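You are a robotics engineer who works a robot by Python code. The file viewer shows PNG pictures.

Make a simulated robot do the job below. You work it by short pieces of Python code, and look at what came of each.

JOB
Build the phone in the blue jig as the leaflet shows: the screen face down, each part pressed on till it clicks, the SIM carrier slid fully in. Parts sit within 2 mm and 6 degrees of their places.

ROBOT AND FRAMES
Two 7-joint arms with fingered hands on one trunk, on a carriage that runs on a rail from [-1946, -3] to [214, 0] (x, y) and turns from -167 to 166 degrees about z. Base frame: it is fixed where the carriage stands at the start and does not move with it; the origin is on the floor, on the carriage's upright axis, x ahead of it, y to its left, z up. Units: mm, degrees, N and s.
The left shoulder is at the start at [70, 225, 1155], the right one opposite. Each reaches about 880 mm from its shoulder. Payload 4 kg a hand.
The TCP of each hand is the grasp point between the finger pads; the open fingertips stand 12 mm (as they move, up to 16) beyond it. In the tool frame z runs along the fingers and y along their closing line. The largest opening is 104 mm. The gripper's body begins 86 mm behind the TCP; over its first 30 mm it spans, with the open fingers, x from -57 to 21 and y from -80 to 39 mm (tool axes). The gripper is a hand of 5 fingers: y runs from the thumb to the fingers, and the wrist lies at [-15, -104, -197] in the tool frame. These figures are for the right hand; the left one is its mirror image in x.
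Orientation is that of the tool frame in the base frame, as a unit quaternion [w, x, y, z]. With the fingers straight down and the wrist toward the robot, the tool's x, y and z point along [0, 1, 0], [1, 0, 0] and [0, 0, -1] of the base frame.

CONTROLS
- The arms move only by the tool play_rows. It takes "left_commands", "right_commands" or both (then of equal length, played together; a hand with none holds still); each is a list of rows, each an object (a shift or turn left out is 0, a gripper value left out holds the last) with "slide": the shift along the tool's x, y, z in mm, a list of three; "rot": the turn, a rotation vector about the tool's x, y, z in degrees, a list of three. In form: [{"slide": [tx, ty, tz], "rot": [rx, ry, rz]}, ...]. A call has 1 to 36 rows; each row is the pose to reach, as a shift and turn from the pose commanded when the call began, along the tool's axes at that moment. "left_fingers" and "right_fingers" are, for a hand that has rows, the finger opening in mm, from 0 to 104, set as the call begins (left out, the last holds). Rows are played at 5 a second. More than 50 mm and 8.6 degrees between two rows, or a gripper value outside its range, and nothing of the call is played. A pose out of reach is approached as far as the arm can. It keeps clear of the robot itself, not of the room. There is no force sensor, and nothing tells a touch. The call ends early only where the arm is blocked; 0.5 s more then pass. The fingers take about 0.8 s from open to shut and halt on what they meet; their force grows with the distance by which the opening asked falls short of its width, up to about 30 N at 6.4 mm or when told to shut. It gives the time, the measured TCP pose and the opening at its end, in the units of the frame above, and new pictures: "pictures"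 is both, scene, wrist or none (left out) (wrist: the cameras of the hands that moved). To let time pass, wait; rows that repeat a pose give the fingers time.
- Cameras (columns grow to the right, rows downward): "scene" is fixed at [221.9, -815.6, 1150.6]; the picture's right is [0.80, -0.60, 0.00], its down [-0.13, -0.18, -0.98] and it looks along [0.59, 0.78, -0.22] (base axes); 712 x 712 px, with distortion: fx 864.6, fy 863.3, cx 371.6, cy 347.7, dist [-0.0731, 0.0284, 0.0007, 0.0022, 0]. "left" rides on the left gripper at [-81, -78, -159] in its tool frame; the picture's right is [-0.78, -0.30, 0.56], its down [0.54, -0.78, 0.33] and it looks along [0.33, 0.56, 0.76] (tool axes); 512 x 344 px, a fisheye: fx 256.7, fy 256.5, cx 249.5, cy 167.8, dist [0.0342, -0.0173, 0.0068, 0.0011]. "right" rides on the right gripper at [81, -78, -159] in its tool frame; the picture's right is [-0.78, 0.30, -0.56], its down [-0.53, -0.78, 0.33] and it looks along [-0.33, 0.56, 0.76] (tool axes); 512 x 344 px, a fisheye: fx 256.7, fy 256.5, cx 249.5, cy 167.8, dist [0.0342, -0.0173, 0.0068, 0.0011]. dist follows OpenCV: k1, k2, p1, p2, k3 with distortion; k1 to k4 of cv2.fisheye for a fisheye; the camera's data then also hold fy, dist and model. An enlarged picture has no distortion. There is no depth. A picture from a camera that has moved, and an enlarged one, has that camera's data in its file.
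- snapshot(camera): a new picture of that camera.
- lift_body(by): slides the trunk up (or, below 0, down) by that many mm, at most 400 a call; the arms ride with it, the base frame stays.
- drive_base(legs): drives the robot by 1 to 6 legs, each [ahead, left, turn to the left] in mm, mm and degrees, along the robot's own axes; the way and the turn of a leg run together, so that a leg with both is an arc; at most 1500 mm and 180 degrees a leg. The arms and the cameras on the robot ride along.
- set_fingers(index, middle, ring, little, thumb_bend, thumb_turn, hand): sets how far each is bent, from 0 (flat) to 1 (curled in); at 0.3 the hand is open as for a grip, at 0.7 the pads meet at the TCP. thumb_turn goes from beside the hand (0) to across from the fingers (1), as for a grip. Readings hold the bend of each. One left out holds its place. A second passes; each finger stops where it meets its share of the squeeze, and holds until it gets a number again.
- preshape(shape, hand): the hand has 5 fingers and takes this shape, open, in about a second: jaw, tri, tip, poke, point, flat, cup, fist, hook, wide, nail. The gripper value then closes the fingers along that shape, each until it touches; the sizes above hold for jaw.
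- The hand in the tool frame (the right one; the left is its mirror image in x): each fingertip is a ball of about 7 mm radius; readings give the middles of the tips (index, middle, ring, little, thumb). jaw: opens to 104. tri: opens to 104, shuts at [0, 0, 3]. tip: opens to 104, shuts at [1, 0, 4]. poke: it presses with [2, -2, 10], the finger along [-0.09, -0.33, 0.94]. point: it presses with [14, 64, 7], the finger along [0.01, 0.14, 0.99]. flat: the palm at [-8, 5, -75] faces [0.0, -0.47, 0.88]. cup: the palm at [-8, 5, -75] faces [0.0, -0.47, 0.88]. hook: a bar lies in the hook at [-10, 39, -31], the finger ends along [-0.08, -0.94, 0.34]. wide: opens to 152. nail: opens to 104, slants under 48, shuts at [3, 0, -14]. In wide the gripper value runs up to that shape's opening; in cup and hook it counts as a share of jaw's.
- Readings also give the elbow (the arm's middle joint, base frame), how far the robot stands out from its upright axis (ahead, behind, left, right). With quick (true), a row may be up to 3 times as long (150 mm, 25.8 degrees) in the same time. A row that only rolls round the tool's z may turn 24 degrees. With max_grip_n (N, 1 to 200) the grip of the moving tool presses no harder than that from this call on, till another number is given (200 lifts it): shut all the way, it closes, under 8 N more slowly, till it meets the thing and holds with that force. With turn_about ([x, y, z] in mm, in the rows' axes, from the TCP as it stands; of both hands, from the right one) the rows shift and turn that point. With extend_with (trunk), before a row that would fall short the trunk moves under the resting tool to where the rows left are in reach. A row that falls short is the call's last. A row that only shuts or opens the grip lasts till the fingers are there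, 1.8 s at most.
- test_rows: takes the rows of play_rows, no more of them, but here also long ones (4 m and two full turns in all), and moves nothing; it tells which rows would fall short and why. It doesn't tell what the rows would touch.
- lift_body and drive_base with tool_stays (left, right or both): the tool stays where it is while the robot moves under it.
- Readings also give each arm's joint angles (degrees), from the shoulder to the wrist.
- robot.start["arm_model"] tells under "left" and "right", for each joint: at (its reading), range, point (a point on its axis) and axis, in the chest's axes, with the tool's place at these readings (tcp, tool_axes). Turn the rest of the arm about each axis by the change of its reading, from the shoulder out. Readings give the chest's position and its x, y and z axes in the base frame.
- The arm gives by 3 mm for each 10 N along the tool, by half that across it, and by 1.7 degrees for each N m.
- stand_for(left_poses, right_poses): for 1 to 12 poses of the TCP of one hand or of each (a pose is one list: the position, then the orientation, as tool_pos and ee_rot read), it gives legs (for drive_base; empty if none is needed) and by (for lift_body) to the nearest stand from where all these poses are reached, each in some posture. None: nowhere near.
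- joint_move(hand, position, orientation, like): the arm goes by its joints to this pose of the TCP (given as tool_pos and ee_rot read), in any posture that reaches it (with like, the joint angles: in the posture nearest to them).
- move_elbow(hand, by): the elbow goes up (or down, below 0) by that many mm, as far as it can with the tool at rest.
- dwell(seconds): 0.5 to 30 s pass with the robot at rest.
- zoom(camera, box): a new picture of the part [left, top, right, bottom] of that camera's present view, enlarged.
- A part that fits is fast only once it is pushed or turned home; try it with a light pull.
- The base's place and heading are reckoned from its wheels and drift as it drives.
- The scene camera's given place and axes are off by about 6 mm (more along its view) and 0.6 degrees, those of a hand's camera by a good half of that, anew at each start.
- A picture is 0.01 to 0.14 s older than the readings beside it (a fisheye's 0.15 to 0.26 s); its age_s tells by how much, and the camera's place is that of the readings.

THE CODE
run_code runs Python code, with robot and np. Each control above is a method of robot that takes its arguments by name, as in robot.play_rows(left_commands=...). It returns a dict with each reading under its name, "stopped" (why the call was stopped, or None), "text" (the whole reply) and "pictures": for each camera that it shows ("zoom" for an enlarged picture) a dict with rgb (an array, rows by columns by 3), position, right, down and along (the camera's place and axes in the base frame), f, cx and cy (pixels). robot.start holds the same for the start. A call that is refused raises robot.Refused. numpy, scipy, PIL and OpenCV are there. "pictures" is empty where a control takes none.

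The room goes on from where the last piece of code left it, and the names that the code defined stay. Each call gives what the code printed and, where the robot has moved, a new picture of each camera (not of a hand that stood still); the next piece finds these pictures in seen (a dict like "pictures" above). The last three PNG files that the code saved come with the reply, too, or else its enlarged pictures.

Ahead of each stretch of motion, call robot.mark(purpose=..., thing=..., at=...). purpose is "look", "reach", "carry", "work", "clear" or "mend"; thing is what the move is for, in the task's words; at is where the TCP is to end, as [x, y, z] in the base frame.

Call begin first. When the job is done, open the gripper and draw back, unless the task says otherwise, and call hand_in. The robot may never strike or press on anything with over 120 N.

Request:
begin()

```text
The code runs in /workdir/runs/start0.
t: 0.0
left_tool_pos: [542.8, 254.4, 1133.7]
left_ee_rot: [0.0, 0.708, 0.706, -0.001]
left_grip_width: 103.7
left_shape: jaw
left_bend: [0.3, 0.3, 0.3, 0.3, 0.3, 0.97]
left_fingertips: [[-5.4, 57.4, 3.5], [10.7, 58.7, 4.0], [28.4, 60.2, -0.1], [42.8, 57.8, -19.4], [-0.3, -58.9, 1.8]]
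left_joint angles: [73.1, 43.4, -32.3, 110.1, 58.4, -113.0, 40.7]
left_elbow: [317.6, 450.3, 1096.8]
right_tool_pos: [514.1, -284.3, 1153.3]
right_ee_rot: [0.0, 0.707, 0.707, -0.001]
right_grip_width: 103.4
right_shape: jaw
right_bend: [0.3, 0.3, 0.3, 0.3, 0.3, 0.97]
right_fingertips: [[6.0, 57.7, 2.4], [-10.6, 58.8, 4.1], [-28.3, 59.6, -0.1], [-43.9, 57.0, -19.6], [0.3, -59.4, 1.4]]
right_joint angles: [81.3, 55.3, -40.5, 112.7, -109.5, 107.2, -136.5]
right_elbow: [272.7, -497.4, 1139.3]
trunk travel left (down, up): [-650.0, 290.0]
robot x, y, heading: [-1.9, -3.9, 0.3]
stands out: [619.0, 2170.0, 532.0, 578.0]
chest position: [0.7, 0.5, 1155.3]
chest axes: [[1.0, 0.0, 0.0], [0.0, 1.0, 0.0], [0.0, 0.0, 1.0]]
at 0 s; pictures: scene, right, left
```

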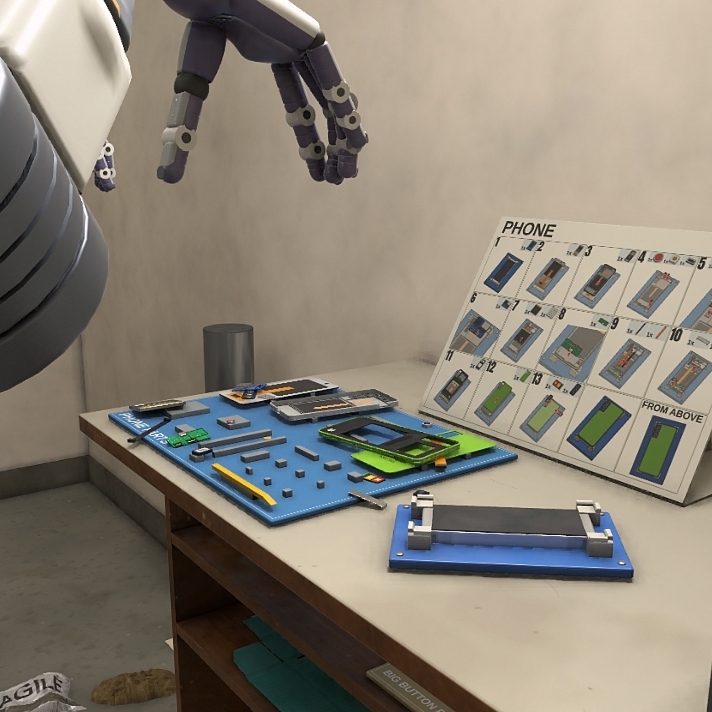

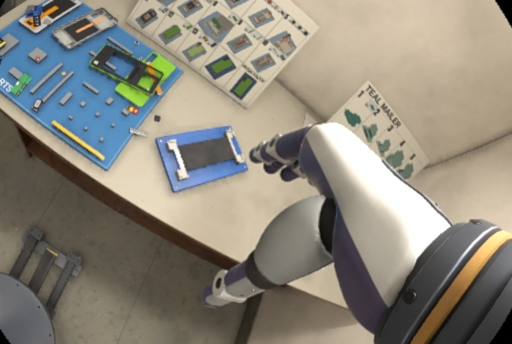

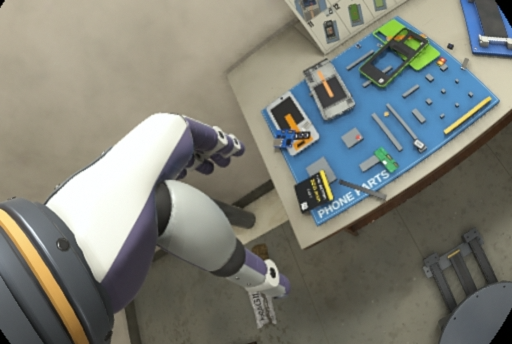

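```python
from PIL import Image
import json
print(robot.start.keys())
print({k:(v if k!='rgb' else v.shape) for k,v in robot.start['pictures']['scene'].items()})
print({k:(v if k!='rgb' else v.shape) for k,v in robot.start['pictures']['left'].items()})
print(robot.start['arm_model'])
z=robot.zoom(camera='scene',box=[410,200,712,502])
print({k:(v if k!='rgb' else v.shape) for k,v in z['pictures']['zoom'].items()})
z=robot.zoom(camera='scene',box=[100,340,340,580])
z=robot.zoom(camera='scene',box=[290,340,530,580])
```

```text
dict_keys(['stopped', 'text', 't', 'left_tool_pos', 'left_ee_rot', 'left_grip_width', 'left_shape', 'left_bend', 'left_fingertips', 'left_joint angles', 'left_elbow', 'right_tool_pos', 'right_ee_rot', 'right_grip_width', 'right_shape', 'right_bend', 'right_fingertips', 'right_joint angles', 'right_elbow', 'trunk travel left (down, up)', 'robot x, y, heading', 'stands out', 'chest position', 'chest axes', 'pictures', 'arm_model'])
{'position': array([ 221.9, -815.6, 1150.6]), 'right': array([ 0.7989, -0.6015,  0.    ]), 'down': array([-0.1323, -0.1757, -0.9755]), 'along': array([ 0.5867,  0.7793, -0.2199]), 'f': 864.6, 'cx': 371.6, 'cy': 347.7, 'fy': 863.3, 'dist': array([-0.0731,  0.0284,  0.0007,  0.0022,  0.    ]), 'model': 'radial', 'age_s': 0.123, 'rgb': (712, 712, 3)}
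{'position': array([ 464.8,  173.5, 1294.9]), 'right': array([-0.2956, -0.7767, -0.5561]), 'down': array([-0.7774,  0.5339, -0.3325]), 'along': array([ 0.5552,  0.3341, -0.7617]), 'f': 256.7, 'cx': 249.5, 'cy': 167.8, 'fy': 256.5, 'dist': array([ 0.0342, -0.0173,  0.0068,  0.0011]), 'model': 'fisheye', 'age_s': 0.175, 'rgb': (344, 512, 3)}
{'left': {'at': [73.09, 43.43, -32.28, 110.08, 58.43, -113.01, 40.69], 'range': [[-66.0, 170.0], [-23.0, 147.0], [-147.0, 147.0], [2.0, 144.0], [-164.0, 164.0], [-115.0, 115.0], [-172.0, 172.0]], 'point': [[70.0, 155.0, 0.0], [70.0, 225.0, 0.0], [140.8, 295.1, -21.5], [318.2, 451.0, -57.8], [368.3, 399.7, 18.0], [438.5, 269.1, 177.3], [471.6, 269.1, 133.4]], 'axis': [[0.0, -1.0, 0.0], [0.2908, 0.0, 0.9568], [-0.6949, -0.6874, 0.2112], [0.4007, -0.614, -0.68], [-0.3223, 0.6003, -0.732], [-0.521, -0.7581, -0.3923], [-0.6015, 0.0, 0.7989]], 'slides': [False, False, False, False, False, False, False], 'tcp': [542.8, 254.1, -20.0], 'tool_axes': [[0.0003, 1.0, 0.0002], [1.0, -0.0003, -0.0004], [-0.0004, 0.0002, -1.0]]}, 'right': {'at': [81.29, 55.3, -40.46, 112.67, -109.47, 107.15, -136.5], 'range': [[-66.0, 170.0], [-23.0, 147.0], [-147.0, 147.0], [2.0, 144.0], [-164.0, 164.0], [-115.0, 115.0], [-172.0, 172.0]], 'point': [[70.0, -155.0, 0.0], [70.0, -225.0, 0.0], [127.4, -308.9, -8.8], [274.2, -497.1, -15.9], [328.0, -442.1, 54.5], [409.8, -299.0, 196.5], [442.9, -299.0, 152.6]], 'axis': [[0.0, -1.0, 0.0], [-0.1514, 0.0, -0.9885], [0.5627, -0.8221, -0.0862], [-0.5201, -0.4332, 0.7361], [0.3759, 0.6578, 0.6527], [-0.5498, 0.7253, -0.4143], [0.6019, 0.0, -0.7986]], 'slides': [False, False, False, False, False, False, False], 'tcp': [514.3, -284.0, -0.7], 'tool_axes': [[0.0, 1.0, 0.0], [1.0, 0.0, 0.0001], [0.0001, 0.0, -1.0]]}}
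{'position': array([ 221.9, -815.6, 1150.6]), 'right': array([ 0.7989, -0.6015,  0.    ]), 'down': array([-0.1323, -0.1757, -0.9755]), 'along': array([ 0.5867,  0.7793, -0.2199]), 'f': 2012.9, 'cx': -89.1, 'cy': 348.5, 'age_s': 0.123, 'rgb': (712, 712, 3)}
at 0 s; pictures: 002_zoom.png, 003_zoom.png, 004_zoom.png
```

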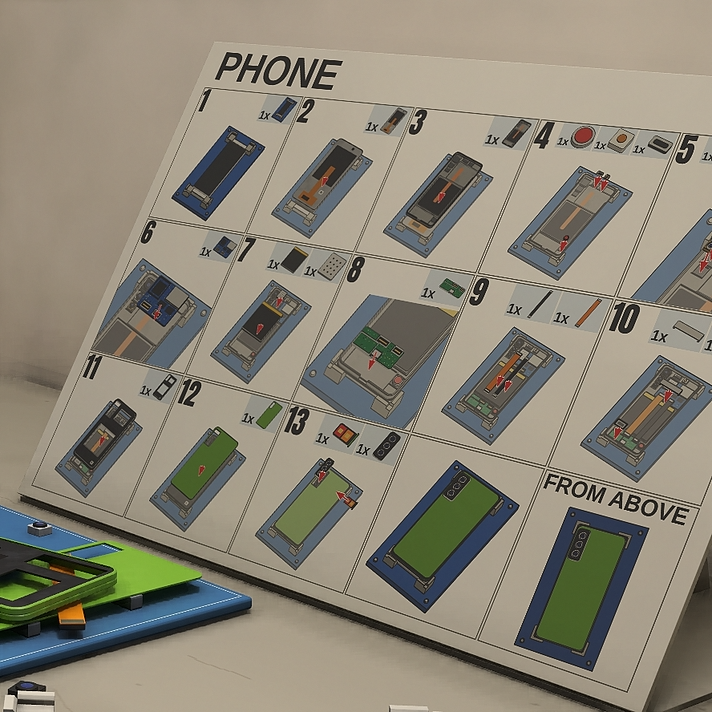

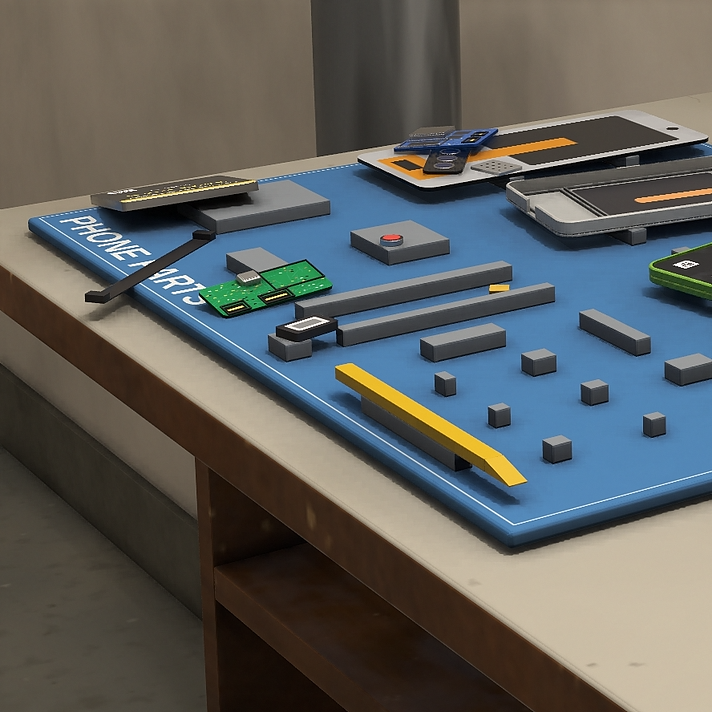

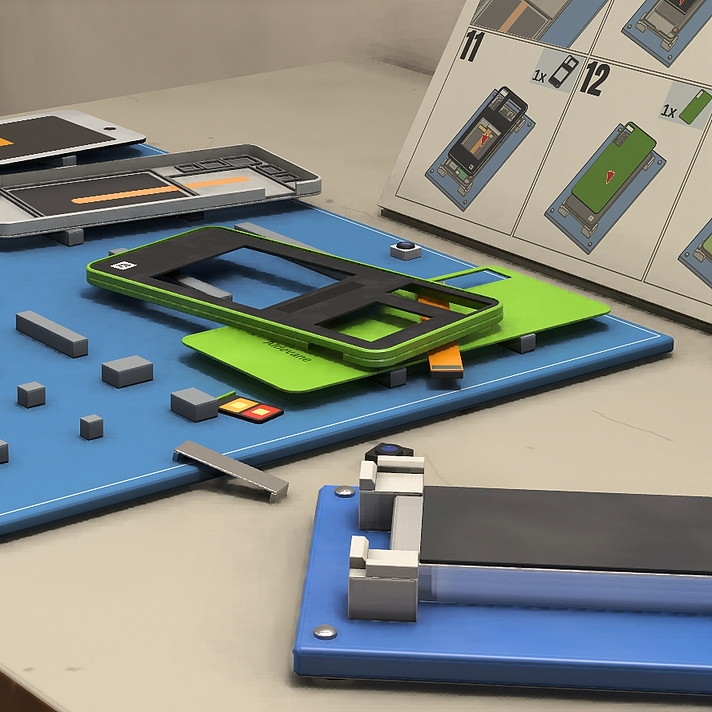

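```python
import cv2, os
def Z(cam,box,name=None):
    z=robot.zoom(camera=cam,box=[float(b) for b in box])['pictures']['zoom']
    if name: Image.fromarray(z['rgb']).save(name)
    return z
a=Z('scene',[470,225,590,345]);b=Z('scene',[590,225,712,347]);c=Z('scene',[440,285,560,405])
```

```text
at 0 s; pictures: 005_zoom.png, 006_zoom.png, 007_zoom.png
```

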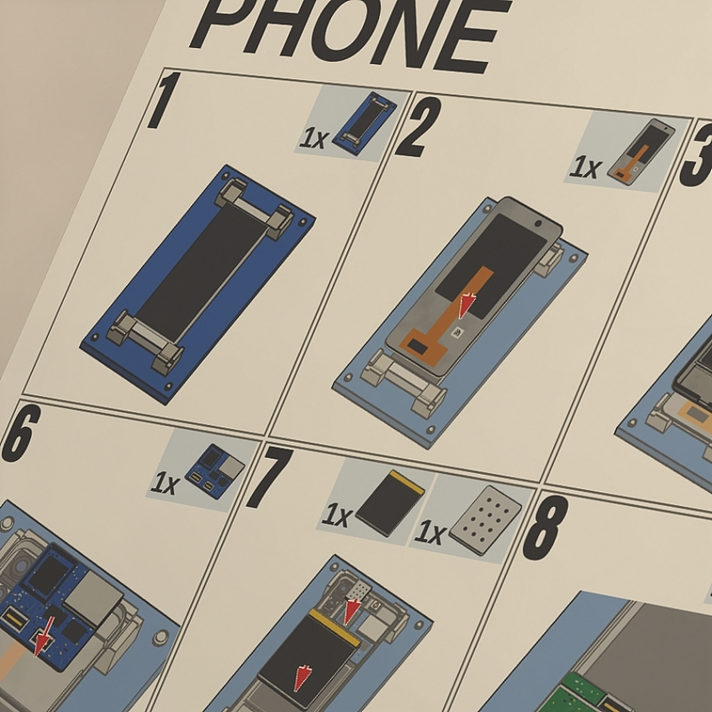

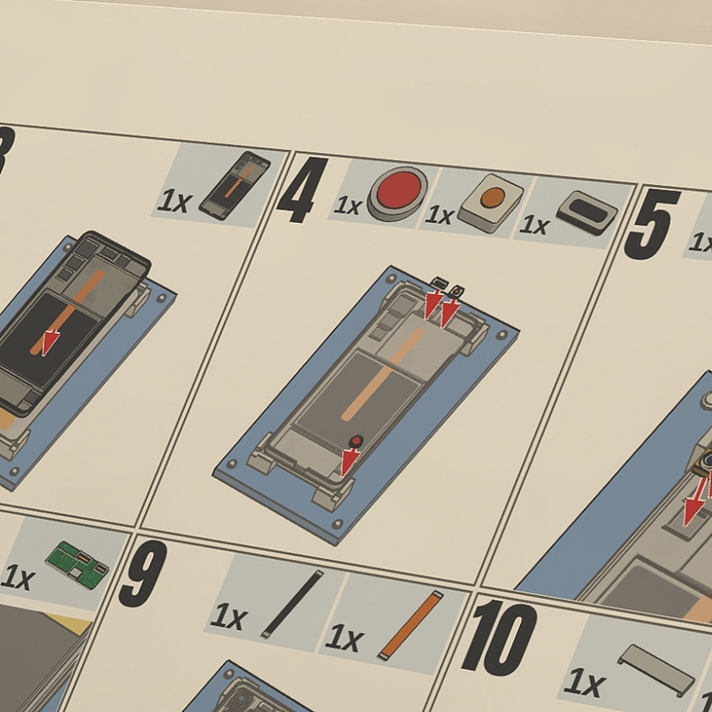

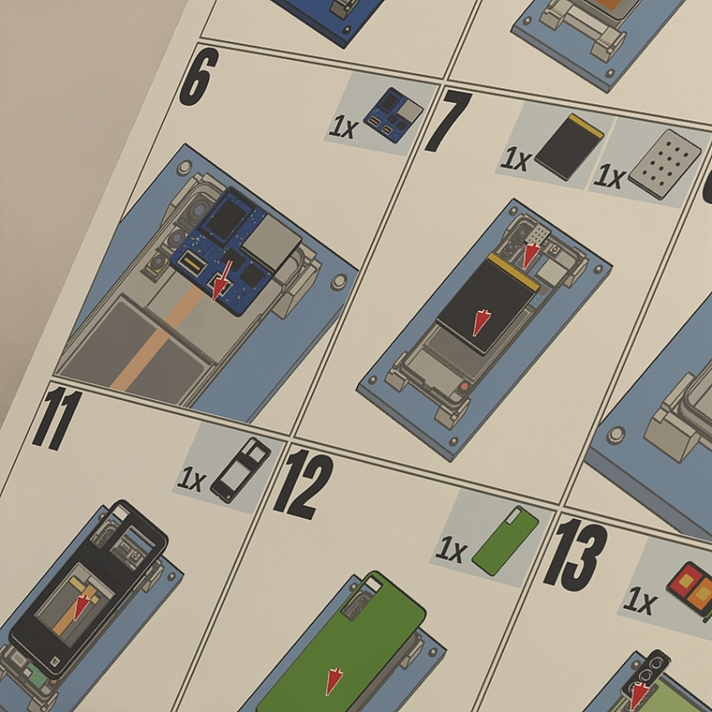

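```python
a=Z('scene',[530,295,650,415]);b=Z('scene',[592,300,712,420]);c=Z('scene',[425,340,545,460])
```

```text
at 0 s; pictures: 008_zoom.png, 009_zoom.png, 010_zoom.png
```

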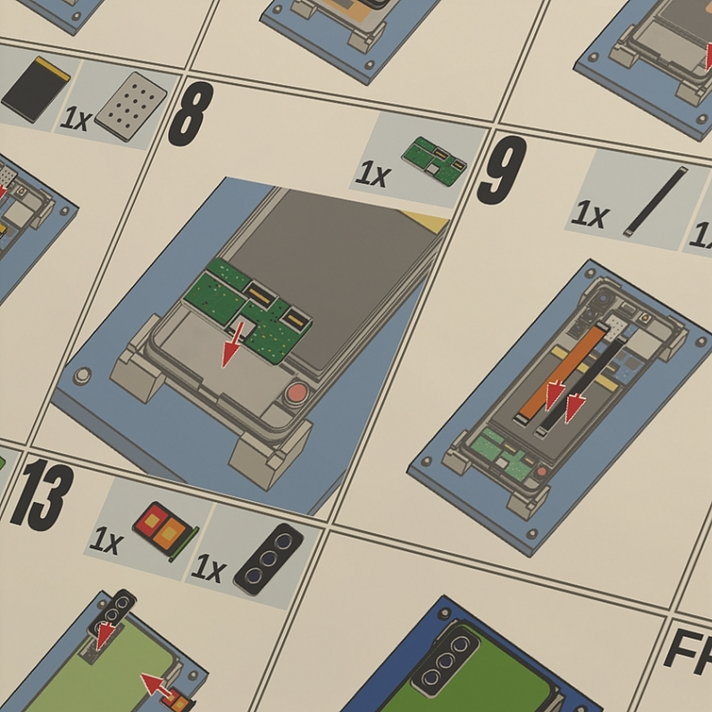

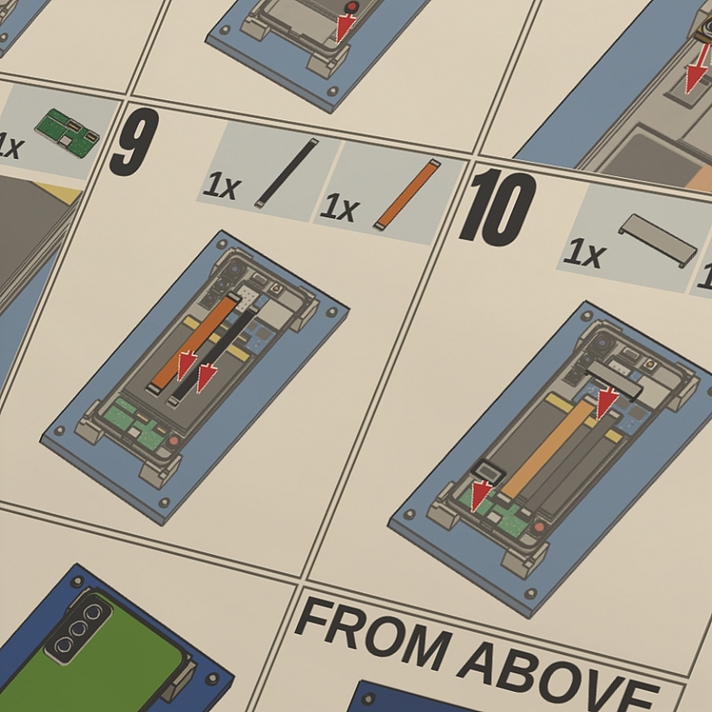

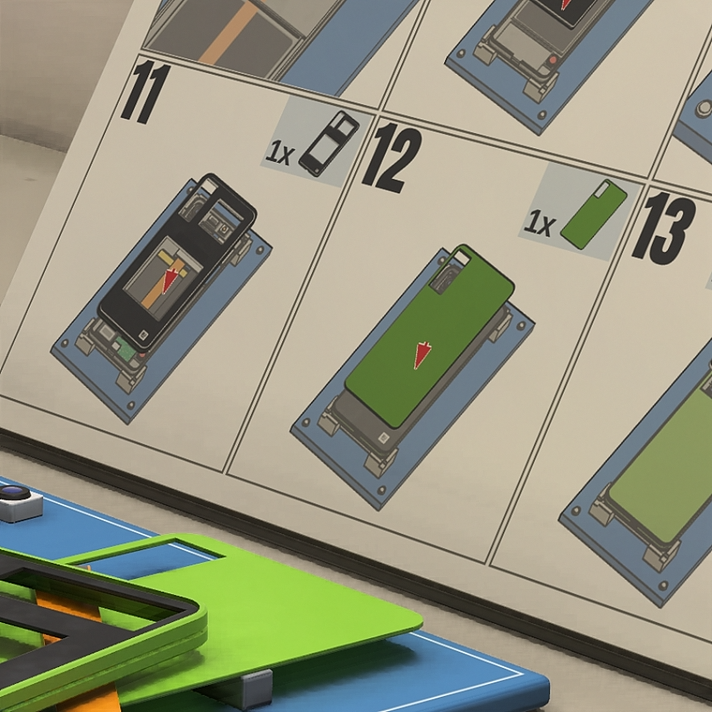

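```python
a=Z('scene',[505,360,625,480]);b=Z('scene',[592,380,712,500]);c=Z('right',[120,0,330,120])
```

```text
at 0 s; pictures: 011_zoom.png, 012_zoom.png, 013_zoom.png
```

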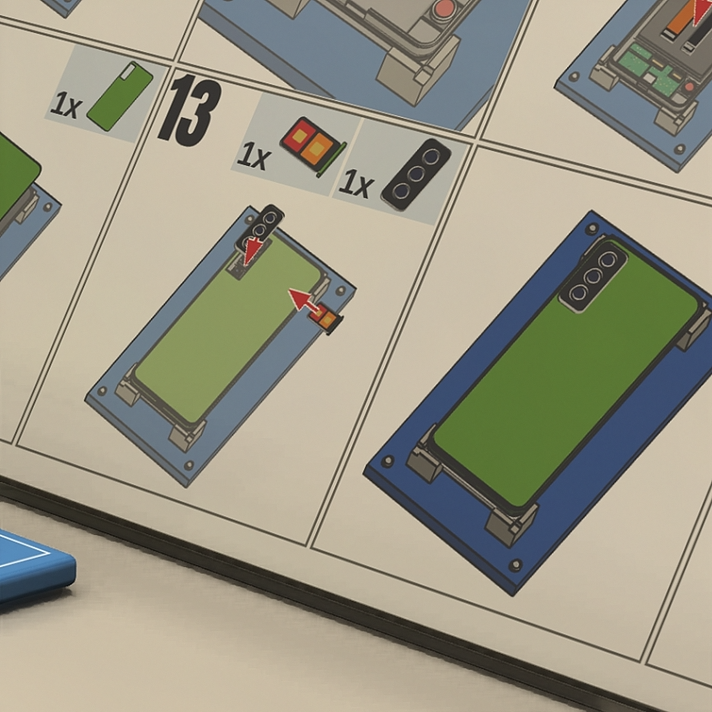

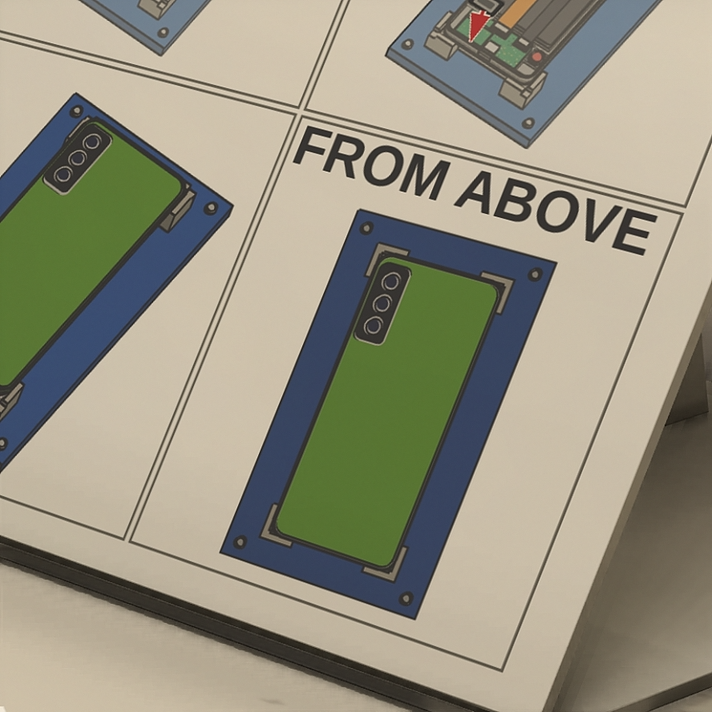

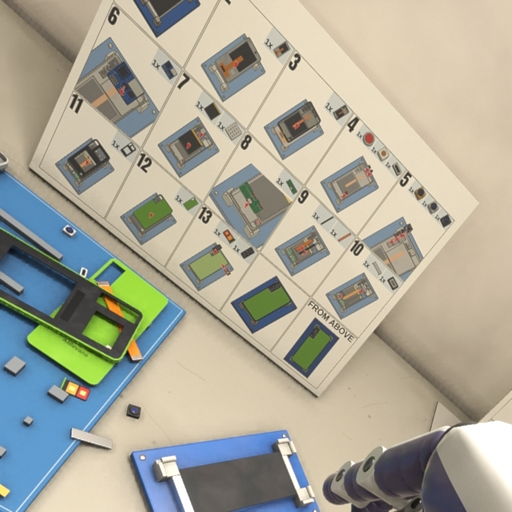

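```python
a=Z('right',[262,15,312,65]);b=Z('left',[255,55,375,175]);c=Z('left',[285,130,405,250])
```

```text
at 0 s; pictures: 014_zoom.png, 015_zoom.png, 016_zoom.png
```

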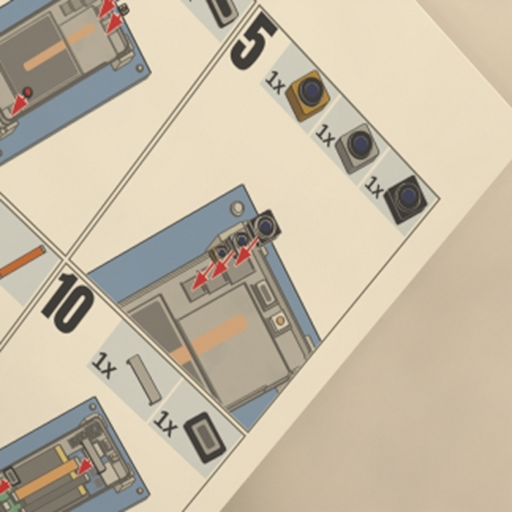

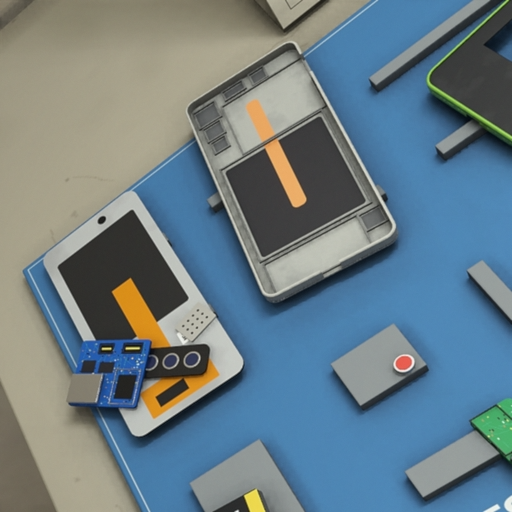

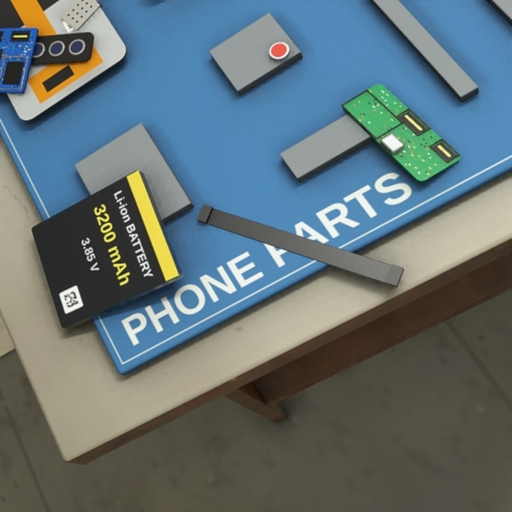

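```python
a=Z('right',[80,30,190,140]);b=Z('right',[145,105,255,215]);c=Z('left',[355,5,475,125])
```

```text
at 0 s; pictures: 017_zoom.png, 018_zoom.png, 019_zoom.png
```

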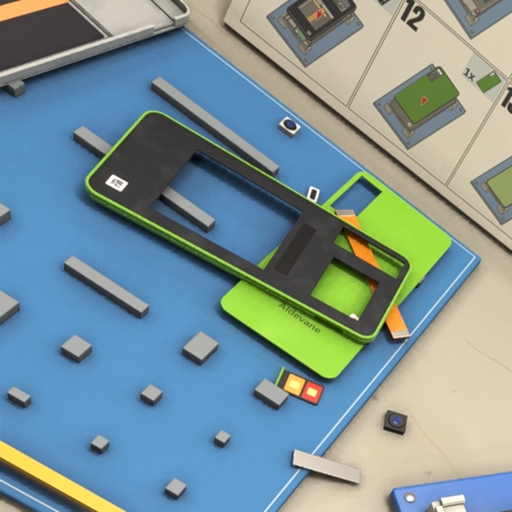

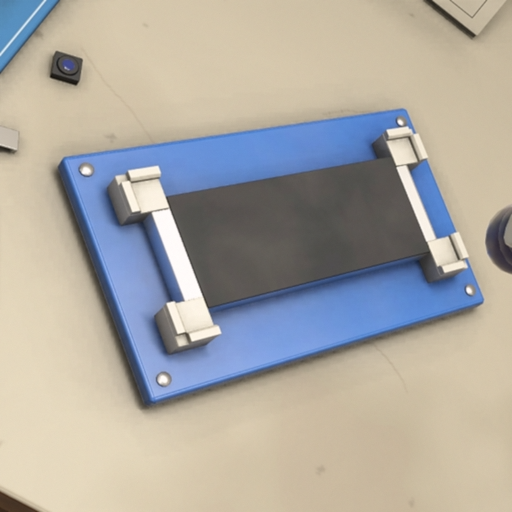

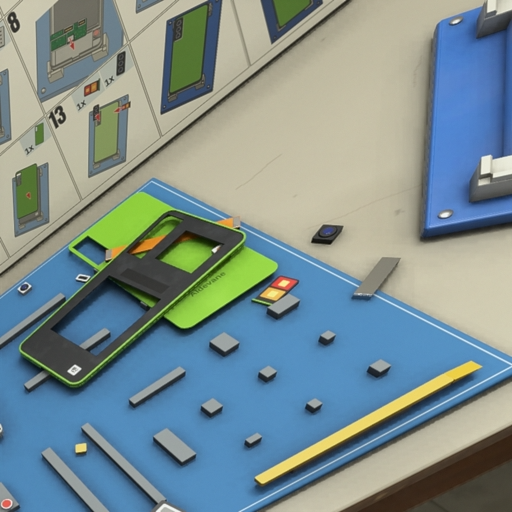

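```python
import time, pickle
from scipy.spatial.transform import Rotation as Rot
from scipy.optimize import least_squares
np.set_printoptions(precision=2,suppress=True,linewidth=160)
def camR(p): 
    R=np.array([p['right'],p['down'],p['along']],float).T
    u,s,vt=np.linalg.svd(R); return u@vt
for cam,box in [('left',[255,55,375,175]),('left',[300,100,360,160]),('right',[145,105,255,215]),('scene',[100,340,220,460]),('left',[200,100,400,200])]:
    z=Z(cam,box); print(cam,box,{k:(v if k!='rgb' else v.shape) for k,v in z.items()})
```

```text
left [255, 55, 375, 175] {'position': array([ 464.8,  173.5, 1294.9]), 'right': array([-0.3 , -0.78, -0.56]), 'down': array([-0.78,  0.53, -0.33]), 'along': array([ 0.56,  0.33, -0.76]), 'f': 941.9, 'cx': -20.3, 'cy': 480.9, 'age_s': 0.175, 'rgb': (512, 512, 3)}
left [300, 100, 360, 160] {'position': array([ 464.8,  173.5, 1294.9]), 'right': array([-0.3 , -0.78, -0.56]), 'down': array([-0.78,  0.53, -0.33]), 'along': array([ 0.56,  0.33, -0.76]), 'f': 1910.0, 'cx': -380.4, 'cy': 559.2, 'age_s': 0.175, 'rgb': (512, 512, 3)}
right [145, 105, 255, 215] {'position': array([ 436.5, -203.2, 1312.4]), 'right': array([ 0.3 , -0.78,  0.56]), 'down': array([-0.78, -0.53, -0.33]), 'along': array([ 0.56, -0.33, -0.76]), 'f': 1115.0, 'cx': 487.4, 'cy': 293.1, 'age_s': 0.196, 'rgb': (512, 512, 3)}
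scene [100, 340, 220, 460] {'position': array([ 221.9, -815.6, 1150.6]), 'right': array([ 0.8, -0.6,  0. ]), 'down': array([-0.13, -0.18, -0.98]), 'along': array([ 0.59,  0.78, -0.22]), 'f': 5035.2, 'cx': 1597.9, 'cy': 48.2, 'age_s': 0.123, 'rgb': (712, 712, 3)}
left [200, 100, 400, 200] {'position': array([ 464.8,  173.5, 1294.9]), 'right': array([-0.3 , -0.78, -0.56]), 'down': array([-0.78,  0.53, -0.33]), 'along': array([ 0.56,  0.33, -0.76]), 'f': 587.4, 'cx': 116.7, 'cy': 303.4, 'age_s': 0.175, 'rgb': (512, 512, 3)}
at 0 s; pictures: 022_zoom.png, 023_zoom.png, 024_zoom.png
```

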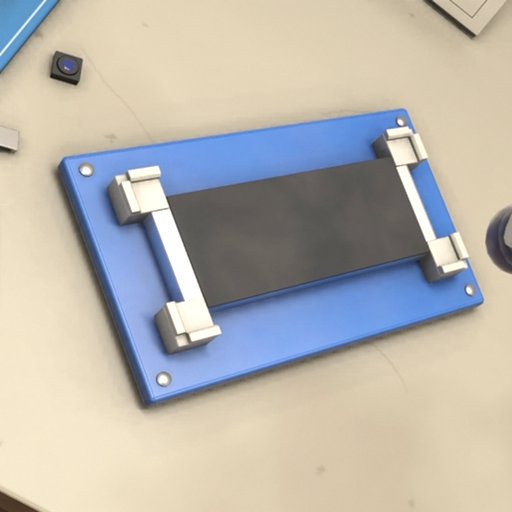

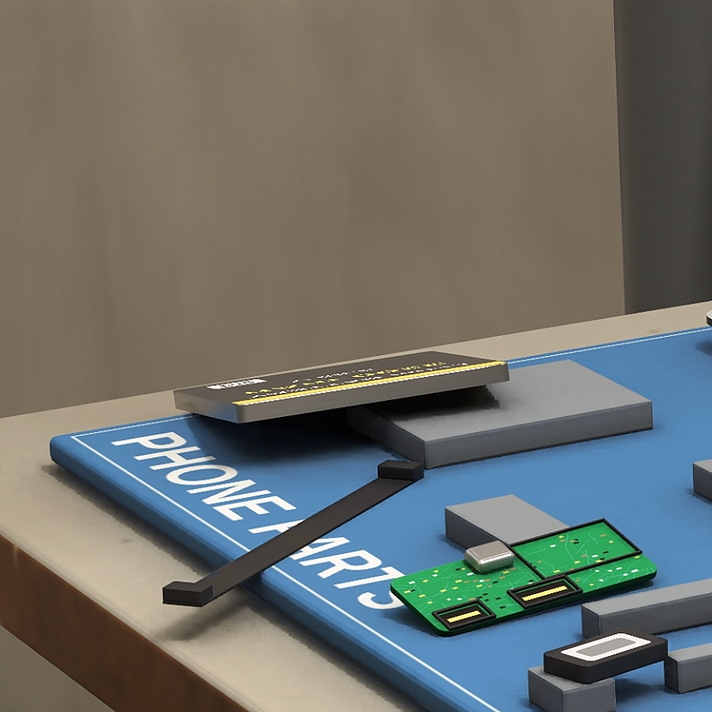

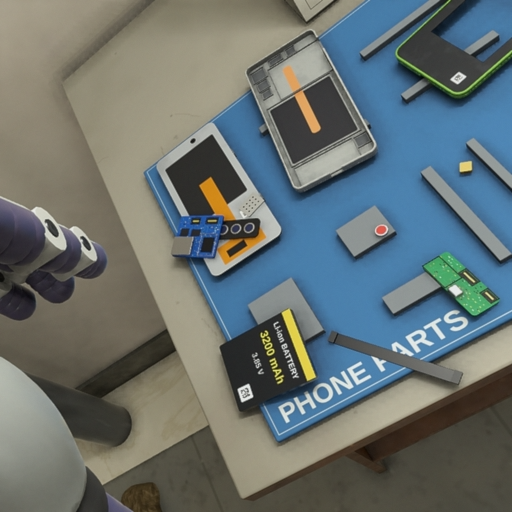

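```python
def quatR(q): return Rot.from_quat([q[1],q[2],q[3],q[0]]).as_matrix()
def Rquat(R):
    q=Rot.from_matrix(R).as_quat(); return [float(q[3]),float(q[0]),float(q[1]),float(q[2])]
def rv(v): return Rot.from_rotvec(np.radians(v)).as_matrix()
def Rz(a): return rv([0,0,a])
STATE=dict(robot.start)
RAW={c:{k:v for k,v in robot.start['pictures'][c].items() if k!='rgb'} for c in ['scene','left','right']}
CORR={c:np.zeros(6) for c in ['scene','left','right']}  # camera-frame correction: rotvec deg, shift mm
def pose_of(p,corr=None):
    R=camR(p); t=np.array(p['position'],float)
    c=CORR[p['cam']] if corr is None else corr
    if 'adj' in p and corr is None:
        return p['adj']
    return R@rv(c[:3]), t+R@c[3:]
def proj(p,X,corr=None):
    R,t=pose_of(p,corr); Y=(np.asarray(X,float)-t)@R
    if 'model' not in p:
        return np.stack([p['f']*Y[...,0]/Y[...,2]+p['cx'],p['f']*Y[...,1]/Y[...,2]+p['cy']],-1)
    d=p['dist']
    if p['model']=='fisheye':
        r=np.hypot(Y[...,0],Y[...,1])+1e-9; th=np.arctan2(r,Y[...,2])
        td=th*(1+d[0]*th**2+d[1]*th**4+d[2]*th**6+d[3]*th**8)
        return np.stack([p['f']*td*Y[...,0]/r+p['cx'],p['fy']*td*Y[...,1]/r+p['cy']],-1)
    x=Y[...,0]/Y[...,2];y=Y[...,1]/Y[...,2];r2=x*x+y*y;k=1+d[0]*r2+d[1]*r2*r2+d[4]*r2**3
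    return np.stack([p['f']*(x*k+2*d[2]*x*y+d[3]*(r2+2*x*x))+p['cx'],p['fy']*(y*k+d[2]*(r2+2*y*y)+2*d[3]*x*y)+p['cy']],-1)
def ray(p,uv,corr=None):
    R,t=pose_of(p,corr); uv=np.asarray(uv,float)
    if 'model' not in p:
        v=np.array([(uv[0]-p['cx'])/p['f'],(uv[1]-p['cy'])/p['f'],1])
    else:
        K=np.array([[p['f'],0,p['cx']],[0,p['fy'],p['cy']],[0,0,1.]])
        fn=cv2.fisheye.undistortPoints if p['model']=='fisheye' else cv2.undistortPoints
        v=np.append(fn(uv.reshape(1,1,2),K,np.array(p['dist'],float)).ravel(),1)
    v=R@v; return t,v/np.linalg.norm(v)
def onz(p,uv,z):
    t,v=ray(p,uv); return t+v*(z-t[2])/v[2]
def tri(obs):
    A=np.zeros((3,3));b=np.zeros(3);rs=[ray(p,uv) for p,uv in obs]
    for t,v in rs:
        M=np.eye(3)-np.outer(v,v);A+=M;b+=M@t
    X=np.linalg.solve(A,b)
    return X,[round(float(np.linalg.norm(np.cross(X-t,v))),2) for t,v in rs]
def Z(cam,box):
    z=dict(robot.zoom(camera=cam,box=[float(b) for b in box])['pictures']['zoom']); z['cam']=cam; return z
def snap(cam):
    z=dict(robot.snapshot(camera=cam)['pictures'][cam]); z['cam']=cam; return z
S0={c:dict(robot.start['pictures'][c],cam=c) for c in ['scene','left','right']}
# rough points: mat corners, jig screws
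print('mat near corner',tri([(S0['scene'],(272,521)),(S0['right'],(107,167)),(S0['left'],(499,101))]))
print('mat far corner',tri([(S0['scene'],(518,455)),(S0['right'],(182,70)),(S0['left'],(399,16))]))
print('mat left near',tri([(S0['scene'],(109,413)),(S0['left'],(317,224))]))
print('jig screw',tri([(S0['scene'],(400,554)),(S0['right'],(176,187))]))
print('jig screw',tri([(S0['scene'],(623,562)),(S0['right'],(245,167))]))
print('table corner',tri([(S0['scene'],(80,415)),(S0['left'],(305,248))]))
```

```text
mat near corner (array([ 605.05, -148.28,  816.55]), [6.87, 9.46, 8.46])
mat far corner (array([ 936.16, -150.37,  814.73]), [9.64, 11.95, 11.38])
mat left near (array([610.57, 293.89, 807.21]), [1.21, 1.21])
jig screw (array([ 652.79, -281.48,  812.45]), [1.61, 1.61])
jig screw (array([ 793.89, -409.73,  813.8 ]), [0.2, 0.2])
table corner (array([582.69, 339.59, 797.46]), [0.99, 0.99])
at 0 s; pictures: none, as the robot has not moved
```

```python
SIZE={'scene':(712,712),'left':(512,344),'right':(512,344)}
def grab(cam,pts,tile=None,margin=4):
    """enlarged tiles of the camera's present view that cover the points; returns a view (list of tiles)"""
    s=snap(cam); uv=proj(s,np.asarray(pts,float)); W,H=SIZE[cam]
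    lo=np.clip(uv.min(0)-margin,0,[W,H]);hi=np.clip(uv.max(0)+margin,0,[W,H])
    tile=tile or (118 if cam=='scene' else 84)
    step=tile*0.72
    n=np.maximum(1,np.ceil((hi-lo-tile*0.85)/step+1)).astype(int)
    T=[]
    for i in range(n[0]):
        for j in range(n[1]):
            c=[(lo[k]+hi[k])/2+((i,j)[k]-(n[k]-1)/2)*step for k in (0,1)]
            c=np.clip(c,tile/2,[W-tile/2,H-tile/2])
            T.append(Z(cam,[c[0]-tile/2,c[1]-tile/2,c[0]+tile/2,c[1]+tile/2]))
    return {'cam':cam,'raw':s,'tiles':T,'state':{k:v for k,v in STATE.items() if k not in('pictures','text','arm_model')}}
def sample(view,X):
    """colour of base points X (h,w,3) in a view"""
    s=view['raw']; uv=proj(s,X).astype(np.float32)
    out=cv2.remap(s['rgb'],uv[...,0],uv[...,1],cv2.INTER_CUBIC); best=np.zeros(X.shape[:2])
    for p in view['tiles']:
        uv=proj(p,X).astype(np.float32); h,w=p['rgb'].shape[:2]
        m=np.minimum(np.minimum(uv[...,0],w-1-uv[...,0]),np.minimum(uv[...,1],h-1-uv[...,1]))
        k=m>np.maximum(best,1)
        if k.any():
            im=cv2.remap(p['rgb'],uv[...,0],uv[...,1],cv2.INTER_CUBIC); out[k]=im[k]; best[k]=m[k]
    return out
def ortho(view,c,size,s,z=None,ang=0,grid=10,R=None):
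    """top view about c; picture up = local +x, picture left = local +y; s px per mm"""
    w,h=int(size[0]*s),int(size[1]*s); u,v=np.meshgrid(np.arange(w),np.arange(h))
    L=np.stack([-(v-h/2)/s,-(u-w/2)/s,0*u],-1); R=Rz(ang) if R is None else R
    c=np.array([c[0],c[1],c[2] if z is None else z],float)
    im=sample(view,c+L@R.T).copy()
    if grid:
        ab=np.allclose(R,np.eye(3)); o=c if ab else np.zeros(3)
        for y in np.arange(np.ceil((o[1]-size[0]/2)/grid)*grid,o[1]+size[0]/2,grid):
            U=int(round(w/2-(y-o[1])*s)); cv2.line(im,(U,0),(U,6),(255,0,0),1); cv2.putText(im,'%d'%y,(U-10,17),0,.33,(255,0,0),1,cv2.LINE_AA)
            for x in np.arange(np.ceil((o[0]-size[1]/2)/grid)*grid,o[0]+size[1]/2,grid):
                V=int(round(h/2-(x-o[0])*s)); cv2.drawMarker(im,(U,V),(255,0,255),cv2.MARKER_CROSS,3,1)
        for x in np.arange(np.ceil((o[0]-size[1]/2)/grid)*grid,o[0]+size[1]/2,grid):
            V=int(round(h/2-(x-o[0])*s)); cv2.line(im,(0,V),(6,V),(255,0,0),1); cv2.putText(im,'%d'%x,(8,V+4),0,.33,(255,0,0),1,cv2.LINE_AA)
    return im
NS=[0]
def show(*ims,row=True):
    if row and len(ims)>1:
        h=max(i.shape[0] for i in ims); im=np.hstack([np.pad(i,((0,h-i.shape[0]),(0,4),(0,0))) for i in ims])
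    elif len(ims)>1:
        w=max(i.shape[1] for i in ims); im=np.vstack([np.pad(i,((0,4),(0,w-i.shape[1]),(0,0))) for i in ims])
    else: im=ims[0]
    NS[0]+=1; Image.fromarray(im).save('v%04d.png'%NS[0])
area=[[x,y,800] for x in (570,960) for y in (-450,-200,0,320)]
t0=time.time()
V0={c:grab(c,area) for c in ['scene','left','right']}
print({c:len(V0[c]['tiles']) for c in V0},time.time()-t0)
show(ortho(V0['left'],(770,60,806),(520,420),2.2,grid=50))
show(ortho(V0['right'],(770,-200,806),(520,420),2.2,grid=50))
```

```text
{'scene': 32, 'left': 20, 'right': 25} 77.63561010360718
at 0 s; pictures: v0001.png, v0002.png
```

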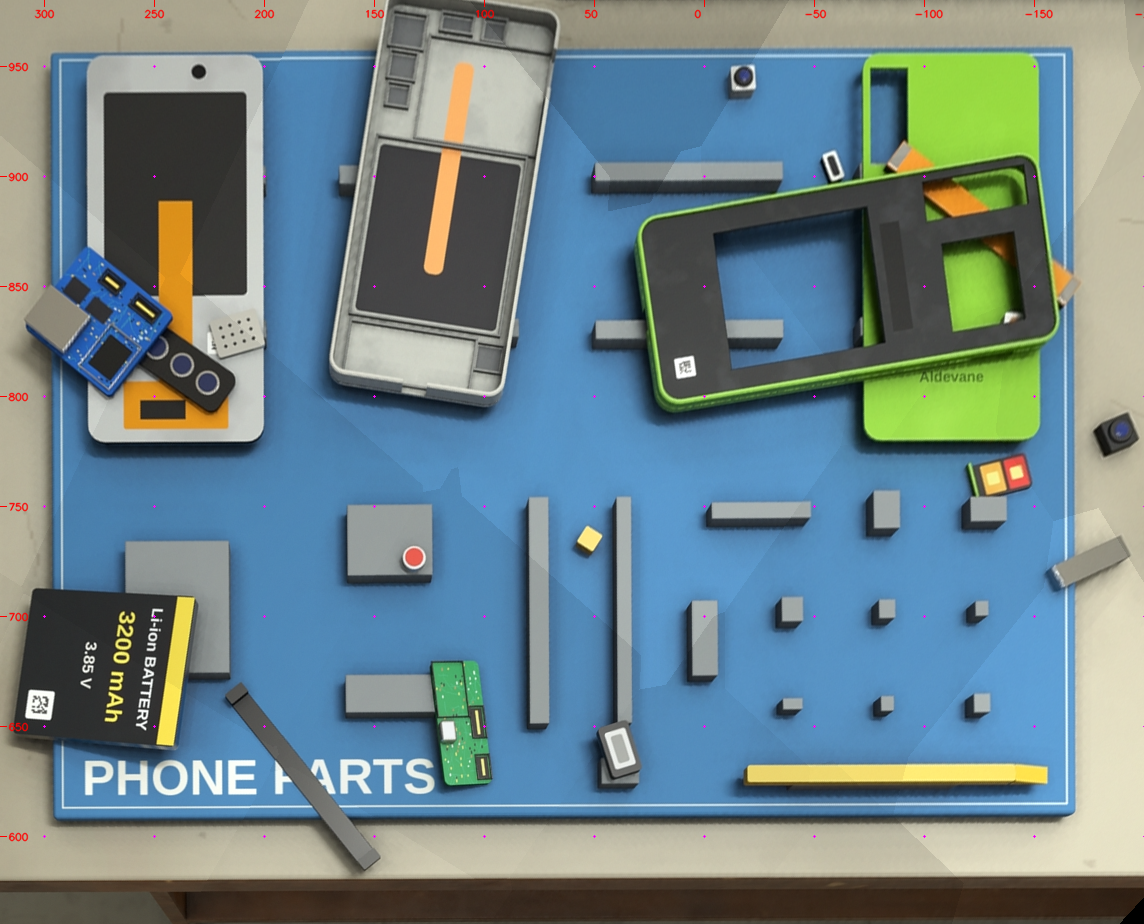

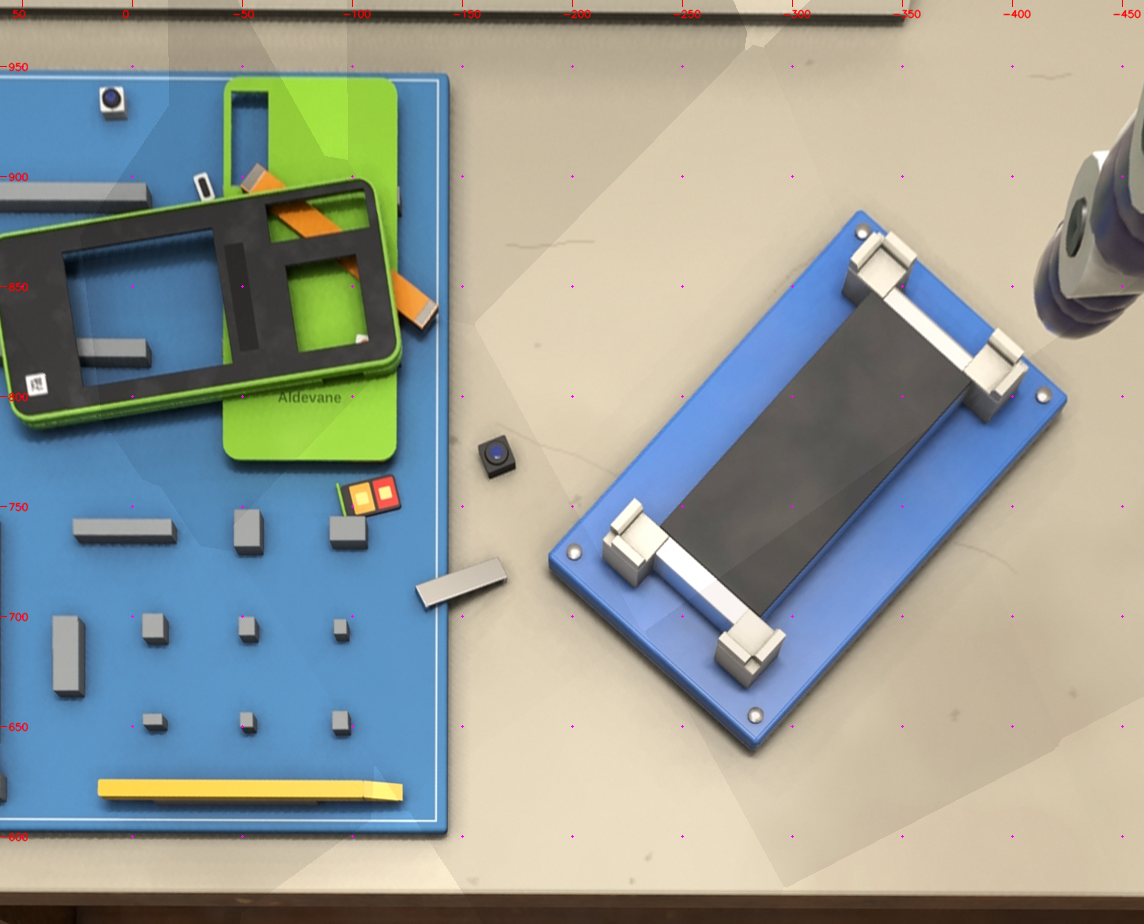

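```python
pickle.dump(V0,open('V0.pkl','wb'))
def persp(view,X,half,n=300,grid=True):
    """virtual pinhole picture aimed at X, +-half mm wide at X"""
    s=view['raw'];R,t=pose_of(s);X=np.asarray(X,float);a=X-t;d=np.linalg.norm(a);a/=d
    r=np.cross(a,[0,0,1.]) if abs(a[2])<0.97 else np.array([0,-1.,0])-a*(-a[1]); r/=np.linalg.norm(r);dn=np.cross(a,r)
    if np.isscalar(n): n=(n,n)
    f=n[0]/2/half*d
    u,v=np.meshgrid(np.arange(n[0])-(n[0]-1)/2,np.arange(n[1])-(n[1]-1)/2)
    P=t+d*(a+u[...,None]/f*r+v[...,None]/f*dn)
    return {'rgb':sample(view,P).copy(),'adj':(np.array([r,dn,a]).T,t),'right':r,'down':dn,'along':a,'position':t,'f':f,'cx':(n[0]-1)/2,'cy':(n[1]-1)/2,'cam':view['cam'],'view':view,'R0':R}
def ticks(im,step=50):
    im=im.copy();h,w=im.shape[:2]
    for u in range(0,w,step):
        cv2.line(im,(u,0),(u,5),(255,0,0),1);cv2.putText(im,str(u),(u+2,13),0,.3,(255,0,0),1,cv2.LINE_AA)
        for v in range(step,h,step): im[v,max(u-1,0):u+2]=(255,0,255); im[v-1:v+2,u]=(255,0,255)
    for v in range(step,h,step):
        cv2.line(im,(0,v),(5,v),(255,0,0),1);cv2.putText(im,str(v),(6,v+3),0,.3,(255,0,0),1,cv2.LINE_AA)
    return im
def rawuv(p,uv):
    """pixel of a virtual picture -> pixel in the raw picture of that view (independent of calibration)"""
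    R,t=p['adj'];v=R@np.array([(uv[0]-p['cx'])/p['f'],(uv[1]-p['cy'])/p['f'],1]); vc=p['R0'].T@v
    return vc/np.linalg.norm(vc)
pA=persp(V0['scene'],(760,-60,812),150,(1400,620)); show(ticks(pA['rgb']))
pB=persp(V0['scene'],(730,200,812),190,(1400,480)); show(ticks(pB['rgb']))
pC=persp(V0['scene'],(760,-310,820),130,(1400,520)); show(ticks(pC['rgb']))
```

```text
at 0 s; pictures: v0003.png, v0004.png, v0005.png
```

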